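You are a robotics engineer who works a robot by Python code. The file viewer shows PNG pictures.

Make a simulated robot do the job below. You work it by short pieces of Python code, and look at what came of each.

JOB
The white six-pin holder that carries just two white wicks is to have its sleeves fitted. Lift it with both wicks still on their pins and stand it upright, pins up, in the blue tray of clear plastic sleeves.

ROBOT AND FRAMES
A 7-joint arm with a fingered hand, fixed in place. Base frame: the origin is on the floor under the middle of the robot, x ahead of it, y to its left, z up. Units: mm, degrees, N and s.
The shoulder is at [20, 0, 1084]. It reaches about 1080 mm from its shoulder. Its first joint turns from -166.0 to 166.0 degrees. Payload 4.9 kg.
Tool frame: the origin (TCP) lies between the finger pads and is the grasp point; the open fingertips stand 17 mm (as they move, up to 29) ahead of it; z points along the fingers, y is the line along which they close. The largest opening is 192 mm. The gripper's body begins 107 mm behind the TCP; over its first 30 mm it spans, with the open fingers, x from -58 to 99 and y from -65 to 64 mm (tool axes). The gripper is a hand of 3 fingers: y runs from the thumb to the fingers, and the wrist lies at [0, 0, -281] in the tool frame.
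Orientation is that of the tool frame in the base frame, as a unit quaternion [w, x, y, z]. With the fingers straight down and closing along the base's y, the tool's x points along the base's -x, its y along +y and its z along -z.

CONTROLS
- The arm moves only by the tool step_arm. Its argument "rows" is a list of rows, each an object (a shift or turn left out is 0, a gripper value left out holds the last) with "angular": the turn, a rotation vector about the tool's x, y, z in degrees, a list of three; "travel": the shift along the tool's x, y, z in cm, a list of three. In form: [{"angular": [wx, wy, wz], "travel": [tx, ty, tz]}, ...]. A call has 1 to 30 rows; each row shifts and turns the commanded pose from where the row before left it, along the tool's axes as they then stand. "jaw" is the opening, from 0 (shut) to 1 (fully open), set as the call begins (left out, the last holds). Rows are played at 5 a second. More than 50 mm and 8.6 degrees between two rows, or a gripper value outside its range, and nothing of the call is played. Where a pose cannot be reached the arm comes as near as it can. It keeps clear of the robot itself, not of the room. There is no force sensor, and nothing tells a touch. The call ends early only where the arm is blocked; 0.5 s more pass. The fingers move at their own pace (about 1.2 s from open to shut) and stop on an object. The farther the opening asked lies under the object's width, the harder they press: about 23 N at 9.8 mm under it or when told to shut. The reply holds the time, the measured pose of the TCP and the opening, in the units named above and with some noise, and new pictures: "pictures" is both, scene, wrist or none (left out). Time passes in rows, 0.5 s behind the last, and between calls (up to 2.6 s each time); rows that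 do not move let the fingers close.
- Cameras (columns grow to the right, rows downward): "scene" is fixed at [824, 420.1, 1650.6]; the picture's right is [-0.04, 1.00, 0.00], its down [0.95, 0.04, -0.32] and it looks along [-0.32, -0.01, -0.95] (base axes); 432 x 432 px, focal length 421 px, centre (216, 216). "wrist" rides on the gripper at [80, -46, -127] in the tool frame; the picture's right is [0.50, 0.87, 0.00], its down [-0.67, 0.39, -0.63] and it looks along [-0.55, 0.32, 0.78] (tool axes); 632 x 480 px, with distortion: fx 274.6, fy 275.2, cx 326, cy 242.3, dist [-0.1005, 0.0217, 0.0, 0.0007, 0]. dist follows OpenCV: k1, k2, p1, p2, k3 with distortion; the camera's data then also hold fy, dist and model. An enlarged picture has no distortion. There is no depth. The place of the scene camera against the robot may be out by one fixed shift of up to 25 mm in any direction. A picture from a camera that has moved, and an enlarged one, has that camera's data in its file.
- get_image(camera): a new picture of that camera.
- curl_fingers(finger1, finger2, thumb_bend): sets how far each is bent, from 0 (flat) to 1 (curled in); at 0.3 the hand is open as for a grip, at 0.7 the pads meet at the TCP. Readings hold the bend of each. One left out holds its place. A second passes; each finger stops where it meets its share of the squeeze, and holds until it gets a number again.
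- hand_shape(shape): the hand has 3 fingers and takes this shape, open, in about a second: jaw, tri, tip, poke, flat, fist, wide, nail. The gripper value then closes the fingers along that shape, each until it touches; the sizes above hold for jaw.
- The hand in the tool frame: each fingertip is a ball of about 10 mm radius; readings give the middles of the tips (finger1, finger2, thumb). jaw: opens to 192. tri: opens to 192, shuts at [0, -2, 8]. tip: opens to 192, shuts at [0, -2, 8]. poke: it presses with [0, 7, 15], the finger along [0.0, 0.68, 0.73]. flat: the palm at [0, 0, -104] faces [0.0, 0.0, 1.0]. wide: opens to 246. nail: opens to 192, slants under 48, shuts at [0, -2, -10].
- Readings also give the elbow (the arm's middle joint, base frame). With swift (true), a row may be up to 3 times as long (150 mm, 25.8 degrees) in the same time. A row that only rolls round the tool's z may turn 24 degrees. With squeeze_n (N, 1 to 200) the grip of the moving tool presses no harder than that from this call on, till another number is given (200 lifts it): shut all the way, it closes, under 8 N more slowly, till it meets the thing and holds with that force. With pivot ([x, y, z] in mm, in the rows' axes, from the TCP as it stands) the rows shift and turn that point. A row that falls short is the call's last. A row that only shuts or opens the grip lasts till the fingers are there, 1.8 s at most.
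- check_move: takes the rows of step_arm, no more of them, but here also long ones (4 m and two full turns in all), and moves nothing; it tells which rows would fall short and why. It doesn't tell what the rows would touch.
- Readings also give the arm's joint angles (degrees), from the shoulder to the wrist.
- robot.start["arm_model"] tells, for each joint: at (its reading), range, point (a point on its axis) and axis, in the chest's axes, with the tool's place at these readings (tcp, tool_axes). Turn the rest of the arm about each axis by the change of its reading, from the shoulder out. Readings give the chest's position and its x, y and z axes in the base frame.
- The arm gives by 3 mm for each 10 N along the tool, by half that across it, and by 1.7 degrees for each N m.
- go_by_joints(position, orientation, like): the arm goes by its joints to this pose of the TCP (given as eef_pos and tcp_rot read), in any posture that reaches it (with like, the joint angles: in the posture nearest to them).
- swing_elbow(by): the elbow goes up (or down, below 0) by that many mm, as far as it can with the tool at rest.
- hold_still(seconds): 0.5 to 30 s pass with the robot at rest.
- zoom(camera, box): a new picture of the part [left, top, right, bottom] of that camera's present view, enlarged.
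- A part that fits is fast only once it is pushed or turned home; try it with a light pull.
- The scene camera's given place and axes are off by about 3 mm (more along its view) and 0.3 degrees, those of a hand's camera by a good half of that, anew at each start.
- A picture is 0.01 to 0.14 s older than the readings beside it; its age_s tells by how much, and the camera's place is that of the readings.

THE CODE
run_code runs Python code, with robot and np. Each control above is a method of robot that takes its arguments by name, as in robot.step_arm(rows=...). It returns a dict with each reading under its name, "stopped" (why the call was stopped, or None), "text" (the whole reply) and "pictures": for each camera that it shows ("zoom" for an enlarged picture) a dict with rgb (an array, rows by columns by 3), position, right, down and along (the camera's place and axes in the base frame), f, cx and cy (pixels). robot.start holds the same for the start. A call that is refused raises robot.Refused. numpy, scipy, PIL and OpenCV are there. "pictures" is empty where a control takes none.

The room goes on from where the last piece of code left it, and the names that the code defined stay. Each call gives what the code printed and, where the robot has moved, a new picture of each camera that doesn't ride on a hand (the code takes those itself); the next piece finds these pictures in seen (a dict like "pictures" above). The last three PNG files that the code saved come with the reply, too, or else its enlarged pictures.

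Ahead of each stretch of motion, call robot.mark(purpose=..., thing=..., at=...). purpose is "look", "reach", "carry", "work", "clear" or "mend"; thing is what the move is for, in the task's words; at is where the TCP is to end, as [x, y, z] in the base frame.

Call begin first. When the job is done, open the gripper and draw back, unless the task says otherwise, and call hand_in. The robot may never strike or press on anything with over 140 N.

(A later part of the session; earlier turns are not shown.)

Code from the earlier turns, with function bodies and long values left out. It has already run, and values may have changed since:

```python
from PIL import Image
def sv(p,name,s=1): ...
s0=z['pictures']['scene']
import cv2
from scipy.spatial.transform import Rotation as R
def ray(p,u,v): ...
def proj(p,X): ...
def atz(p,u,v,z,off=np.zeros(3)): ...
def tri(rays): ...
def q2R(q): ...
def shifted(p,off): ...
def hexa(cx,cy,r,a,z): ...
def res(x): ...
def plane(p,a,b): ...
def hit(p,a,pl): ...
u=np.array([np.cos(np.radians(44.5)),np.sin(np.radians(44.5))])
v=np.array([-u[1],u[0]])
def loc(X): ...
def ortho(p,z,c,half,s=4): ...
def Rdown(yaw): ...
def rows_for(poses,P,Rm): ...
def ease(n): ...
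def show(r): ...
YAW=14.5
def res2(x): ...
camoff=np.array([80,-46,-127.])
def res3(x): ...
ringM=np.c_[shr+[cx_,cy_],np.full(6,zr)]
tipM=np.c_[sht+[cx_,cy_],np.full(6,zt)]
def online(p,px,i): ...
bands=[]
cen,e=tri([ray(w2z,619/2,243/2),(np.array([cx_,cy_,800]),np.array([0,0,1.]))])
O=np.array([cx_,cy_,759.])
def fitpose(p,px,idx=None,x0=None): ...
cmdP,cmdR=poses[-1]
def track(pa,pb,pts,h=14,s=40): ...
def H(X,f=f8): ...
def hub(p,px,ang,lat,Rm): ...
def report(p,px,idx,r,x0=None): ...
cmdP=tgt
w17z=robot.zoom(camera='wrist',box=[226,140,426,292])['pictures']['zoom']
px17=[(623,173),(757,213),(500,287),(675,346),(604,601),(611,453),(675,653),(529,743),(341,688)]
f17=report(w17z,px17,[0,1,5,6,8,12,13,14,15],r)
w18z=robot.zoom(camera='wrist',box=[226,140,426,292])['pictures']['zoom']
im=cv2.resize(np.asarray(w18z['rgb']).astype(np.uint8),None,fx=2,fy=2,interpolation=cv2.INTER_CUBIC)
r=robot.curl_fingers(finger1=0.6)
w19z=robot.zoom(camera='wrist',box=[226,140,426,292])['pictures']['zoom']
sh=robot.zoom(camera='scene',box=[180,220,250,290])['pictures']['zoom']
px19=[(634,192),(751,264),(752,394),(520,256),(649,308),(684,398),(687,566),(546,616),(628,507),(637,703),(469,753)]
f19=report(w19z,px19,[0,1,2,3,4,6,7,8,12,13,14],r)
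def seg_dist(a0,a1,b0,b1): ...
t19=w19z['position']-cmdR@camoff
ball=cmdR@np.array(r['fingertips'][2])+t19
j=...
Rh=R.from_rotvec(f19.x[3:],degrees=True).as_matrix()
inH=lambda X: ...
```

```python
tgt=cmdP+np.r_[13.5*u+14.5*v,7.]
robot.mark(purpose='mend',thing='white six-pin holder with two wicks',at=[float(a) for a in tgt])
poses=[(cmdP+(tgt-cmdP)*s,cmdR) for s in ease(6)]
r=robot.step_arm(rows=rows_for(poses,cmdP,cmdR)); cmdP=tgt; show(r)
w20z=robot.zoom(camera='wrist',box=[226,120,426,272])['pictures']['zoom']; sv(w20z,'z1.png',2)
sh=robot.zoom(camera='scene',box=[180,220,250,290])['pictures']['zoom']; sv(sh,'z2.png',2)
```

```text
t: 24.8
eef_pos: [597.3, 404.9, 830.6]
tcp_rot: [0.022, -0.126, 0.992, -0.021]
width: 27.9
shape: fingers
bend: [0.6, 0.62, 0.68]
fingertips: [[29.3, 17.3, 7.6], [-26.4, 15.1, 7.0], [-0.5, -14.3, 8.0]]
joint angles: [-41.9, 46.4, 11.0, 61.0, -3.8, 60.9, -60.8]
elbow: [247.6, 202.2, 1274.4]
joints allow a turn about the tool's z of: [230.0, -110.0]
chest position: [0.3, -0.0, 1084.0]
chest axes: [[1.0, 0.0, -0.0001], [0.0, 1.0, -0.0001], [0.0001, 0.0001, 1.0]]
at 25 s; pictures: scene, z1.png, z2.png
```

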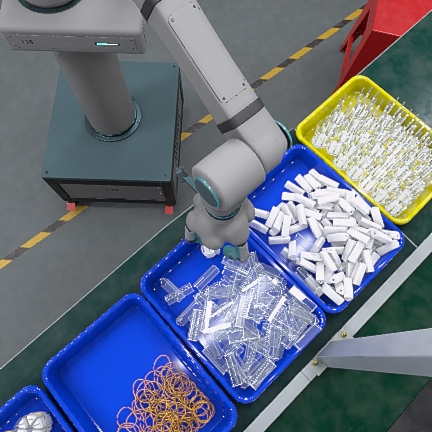

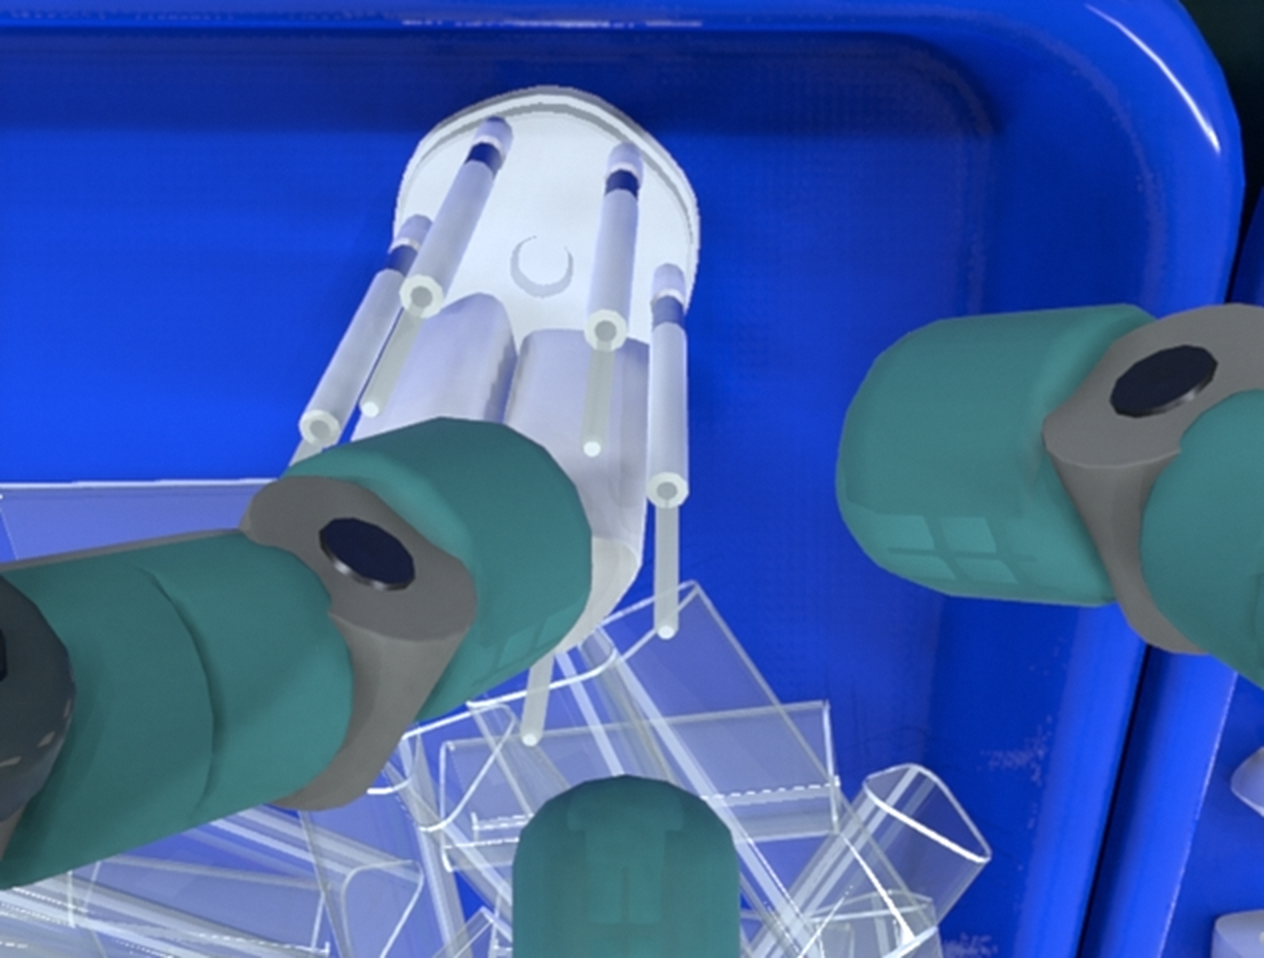

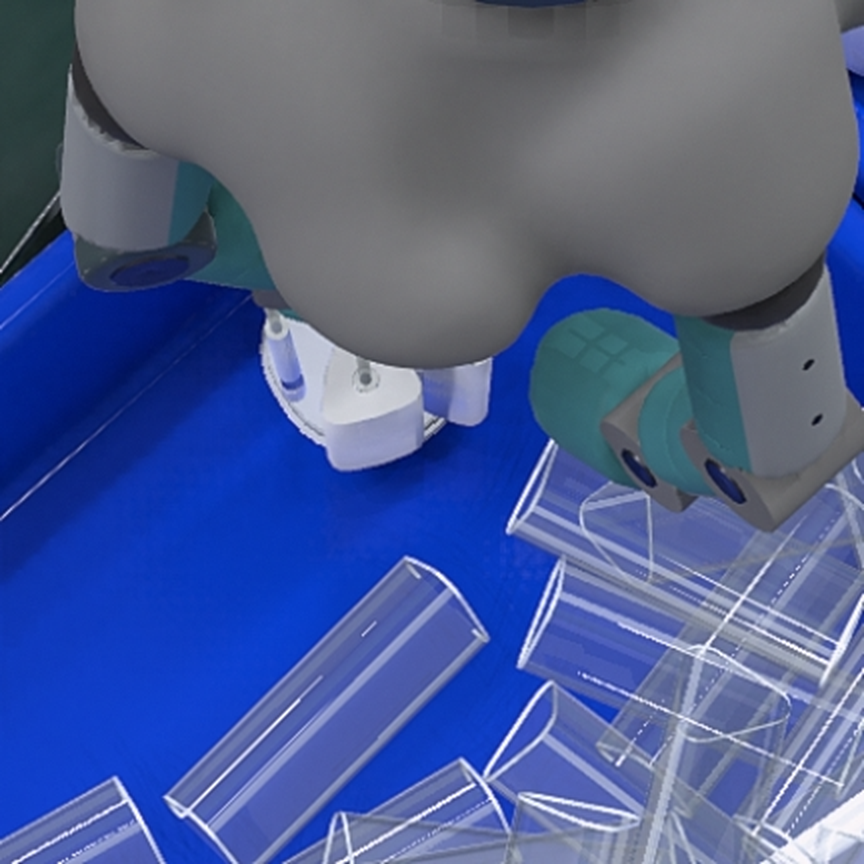

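```python
px20=[(486,156),(623,180),(668,310),(401,260),(541,266),(422,297),(606,330),(667,490),(320,428),(371,408),(592,448),(666,631),(529,739)]
f20=report(w20z,px20,[0,1,2,3,4,5,6,7,10,11,12,13,14],r)
t20=w20z['position']-cmdR@camoff
ball=cmdR@np.array(r['fingertips'][2])+t20; j=cmdR@np.array([0,-29.3,-15.])+t20
for dz in (0,5,10,15,20):
    print(dz,[float(seg_dist(ball+[0,0,dz],j+[0,0,dz],H(ringM,f20)[i],H(tipM,f20)[i])[0]) for i in range(6)])
```

```text
base [   8.4 -210.   758.6] tilt about u,v,z [ -0.2   0.3 -10.6] res 1.4753100935313341
tcp [  19.7 -194.7  830. ]
tips [[  -8.9 -216.   832.1]
 [  -5.8 -197.8  832. ]
 [  12.4 -191.5  831.9]
 [  25.3 -204.1  831.9]
 [  23.8 -223.   831.9]
 [   6.5 -228.   832. ]]
balls [[   3.  -165.6  820.5]
 [  50.1 -195.3  823.3]
 [  13.  -207.8  822.7]]
lowest 758.4330151894945
0 [17.6, 20.9, 16.0, 12.5, 17.5, 14.2]
5 [19.4, 21.1, 16.2, 12.7, 17.8, 16.5]
10 [21.4, 21.4, 16.4, 12.9, 18.4, 18.9]
15 [23.5, 22.1, 17.4, 14.1, 19.5, 21.3]
20 [25.6, 23.9, 19.6, 16.8, 21.5, 23.7]
at 25 s; pictures: none, as the robot has not moved
```

```python
end=np.array([515.,320.,950.])
robot.mark(purpose='clear',thing='white six-pin holder with two wicks',at=[float(a) for a in end])
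path=[(-0.8,-0.4,2),(-2,-1,8),(-2.5,-1.2,19),(-2.5,-1.2,33),(-2.5,-1.2,48)]
poses=[(cmdP+np.r_[a*u+b*v,c],cmdR) for a,b,c in path]
r=robot.step_arm(rows=rows_for(poses,cmdP,cmdR)); cmdP=poses[-1][0]
w21z=robot.zoom(camera='wrist',box=[226,100,426,252])['pictures']['zoom']; sv(w21z,'z3.png',1)
c=proj(w21z,H(cen,f20))[0].astype(int); patch=np.asarray(w21z['rgb'])[c[1]-4:c[1]+4,c[0]-4:c[0]+4].reshape(-1,3).mean(0); print('base still where it stood:',patch)
assert patch[0]>120
dR=R.from_matrix(Rdown(YAW)@cmdR.T).as_rotvec()
poses=[]
for s in ease(8):
    p=cmdP+(end-cmdP)*np.array([s**1.5,s**1.5,1-(1-s)**1.5]); poses.append((p,R.from_rotvec(dR*s).as_matrix()@cmdR))
r=robot.step_arm(rows=rows_for(poses,cmdP,cmdR),jaw=1.0); cmdP,cmdR=poses[-1]; show(r)
wq=robot.get_image(camera='wrist')['pictures']['wrist']
c=proj(wq,H(O+[0,0,35],f20))[0]; print(c)
w22z=robot.zoom(camera='wrist',box=[int(c[0]-53),int(c[1]-40),int(c[0]+53),int(c[1]+40)])['pictures']['zoom']; sv(w22z,'z1.png',2)
sh=robot.zoom(camera='scene',box=[175,215,247,287])['pictures']['zoom']; sv(sh,'z2.png',2)
```

```text
base still where it stood: [219.6 234.5 254.5]
t: 28.2
eef_pos: [514.6, 319.1, 948.5]
tcp_rot: [0.0, -0.127, 0.992, -0.002]
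width: 191.2
shape: jaw
bend: [0.3, 0.3, 0.29]
fingertips: [[92.1, 52.7, 7.8], [-92.3, 52.7, 7.6], [-0.6, -104.5, 7.0]]
joint angles: [-39.5, 19.1, 13.8, 84.0, -0.2, 63.1, -64.8]
elbow: [165.9, 119.4, 1386.6]
joints allow a turn about the tool's z of: [230.0, -100.0]
chest position: [0.2, -0.0, 1084.0]
chest axes: [[1.0, 0.0, 0.0], [0.0, 1.0, -0.0001], [0.0, 0.0001, 1.0]]
[317.4 223.8]
at 28 s; pictures: scene, z3.png, z1.png, z2.png
```

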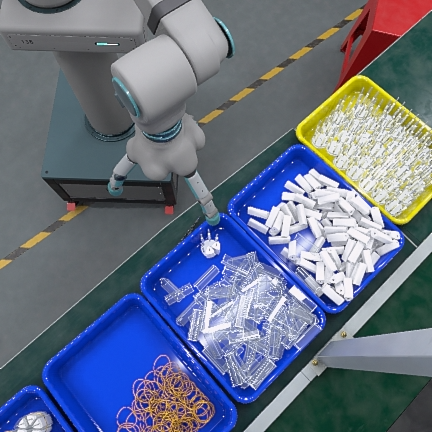

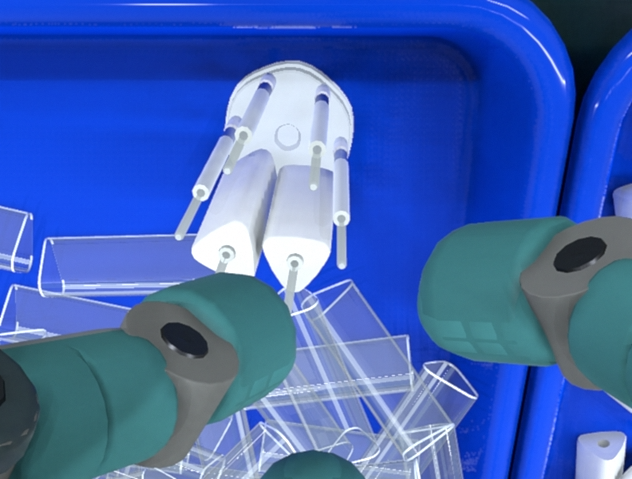

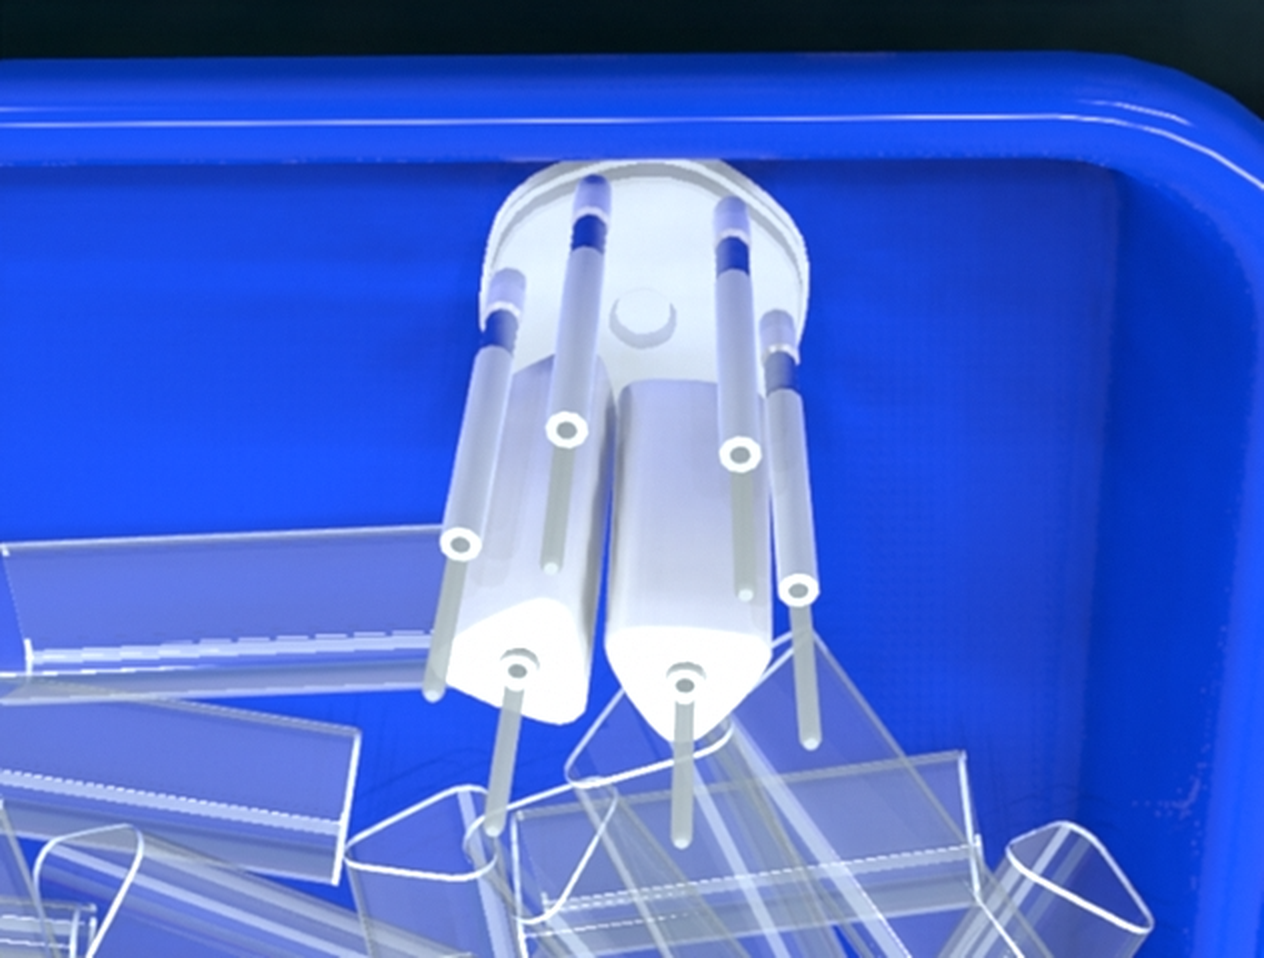

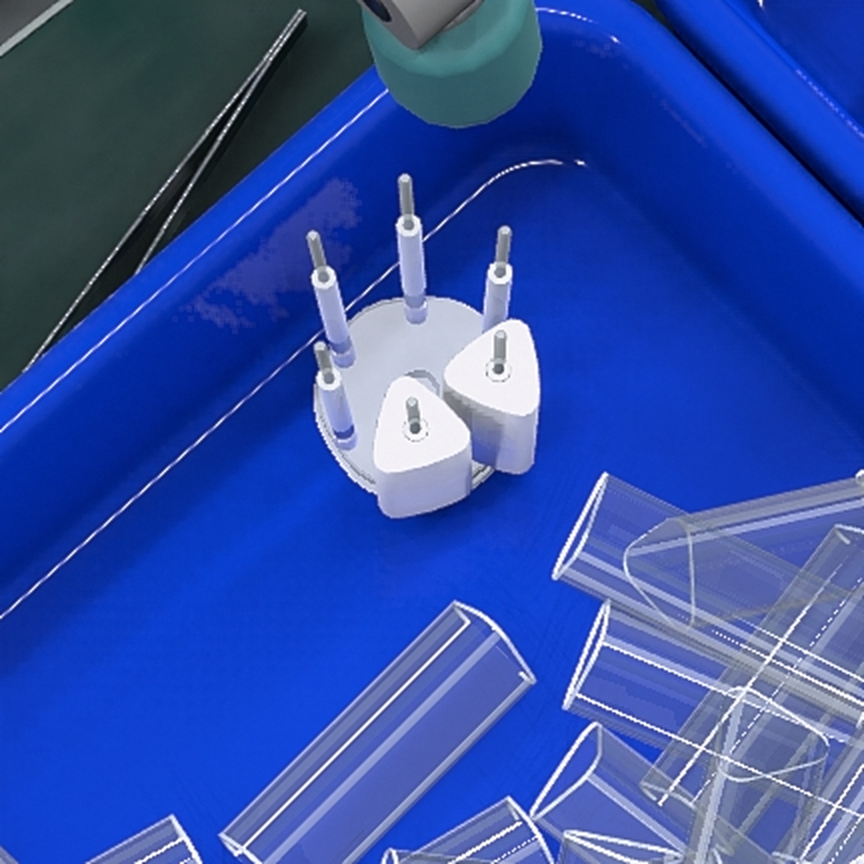

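```python
px22=[(588,234),(733,256),(782,372),(498,329),(643,318),(566,430),(740,454),(798,590),(685,684),(517,669),(461,544),(551,568),(746,594),(811,741),(681,841),(493,830),(432,693)]
f22=report(w22z,px22,list(range(17)),r)
s1=robot.get_image(camera='scene')['pictures']['scene']
a=np.asarray(s0['rgb']).astype(float);b=np.asarray(s1['rgb']).astype(float)
d=np.clip(np.abs(cv2.GaussianBlur(a,(3,3),0)-cv2.GaussianBlur(b,(3,3),0)).max(2)*3,0,255).astype(np.uint8)
Image.fromarray(np.hstack([a.astype(np.uint8),b.astype(np.uint8),np.dstack([d]*3)])).save('z1.png')
```

```text
base [   6.6 -210.6  760.5] tilt about u,v,z [ -0.2  -0.1 -10.7] res 1.906851018103083
tcp [-100.7 -197.6  951.2]
tips [[ -11.2 -216.5  833.9]
 [  -8.2 -198.3  833.8]
 [  10.1 -192.   833.8]
 [  23.  -204.7  833.9]
 [  21.4 -223.5  833.9]
 [   4.1 -228.5  833.9]]
balls [[-154.2 -105.9  943.4]
 [   5.5 -198.1  943.6]
 [-152.5 -288.4  944.2]]
lowest 760.4121047056861
at 28 s; pictures: z1.png
```

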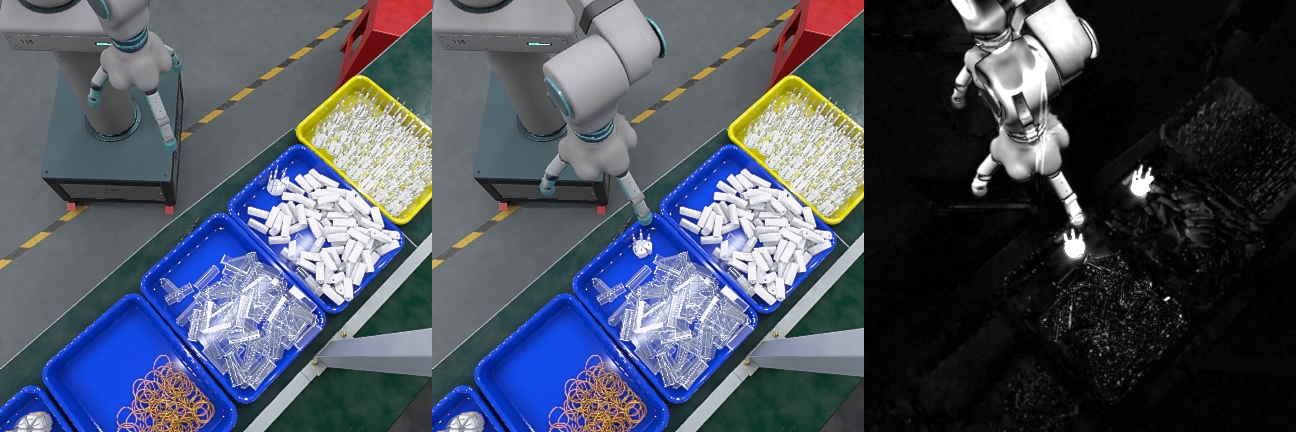

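Request:
hand_in()

```text
Handed in.
```

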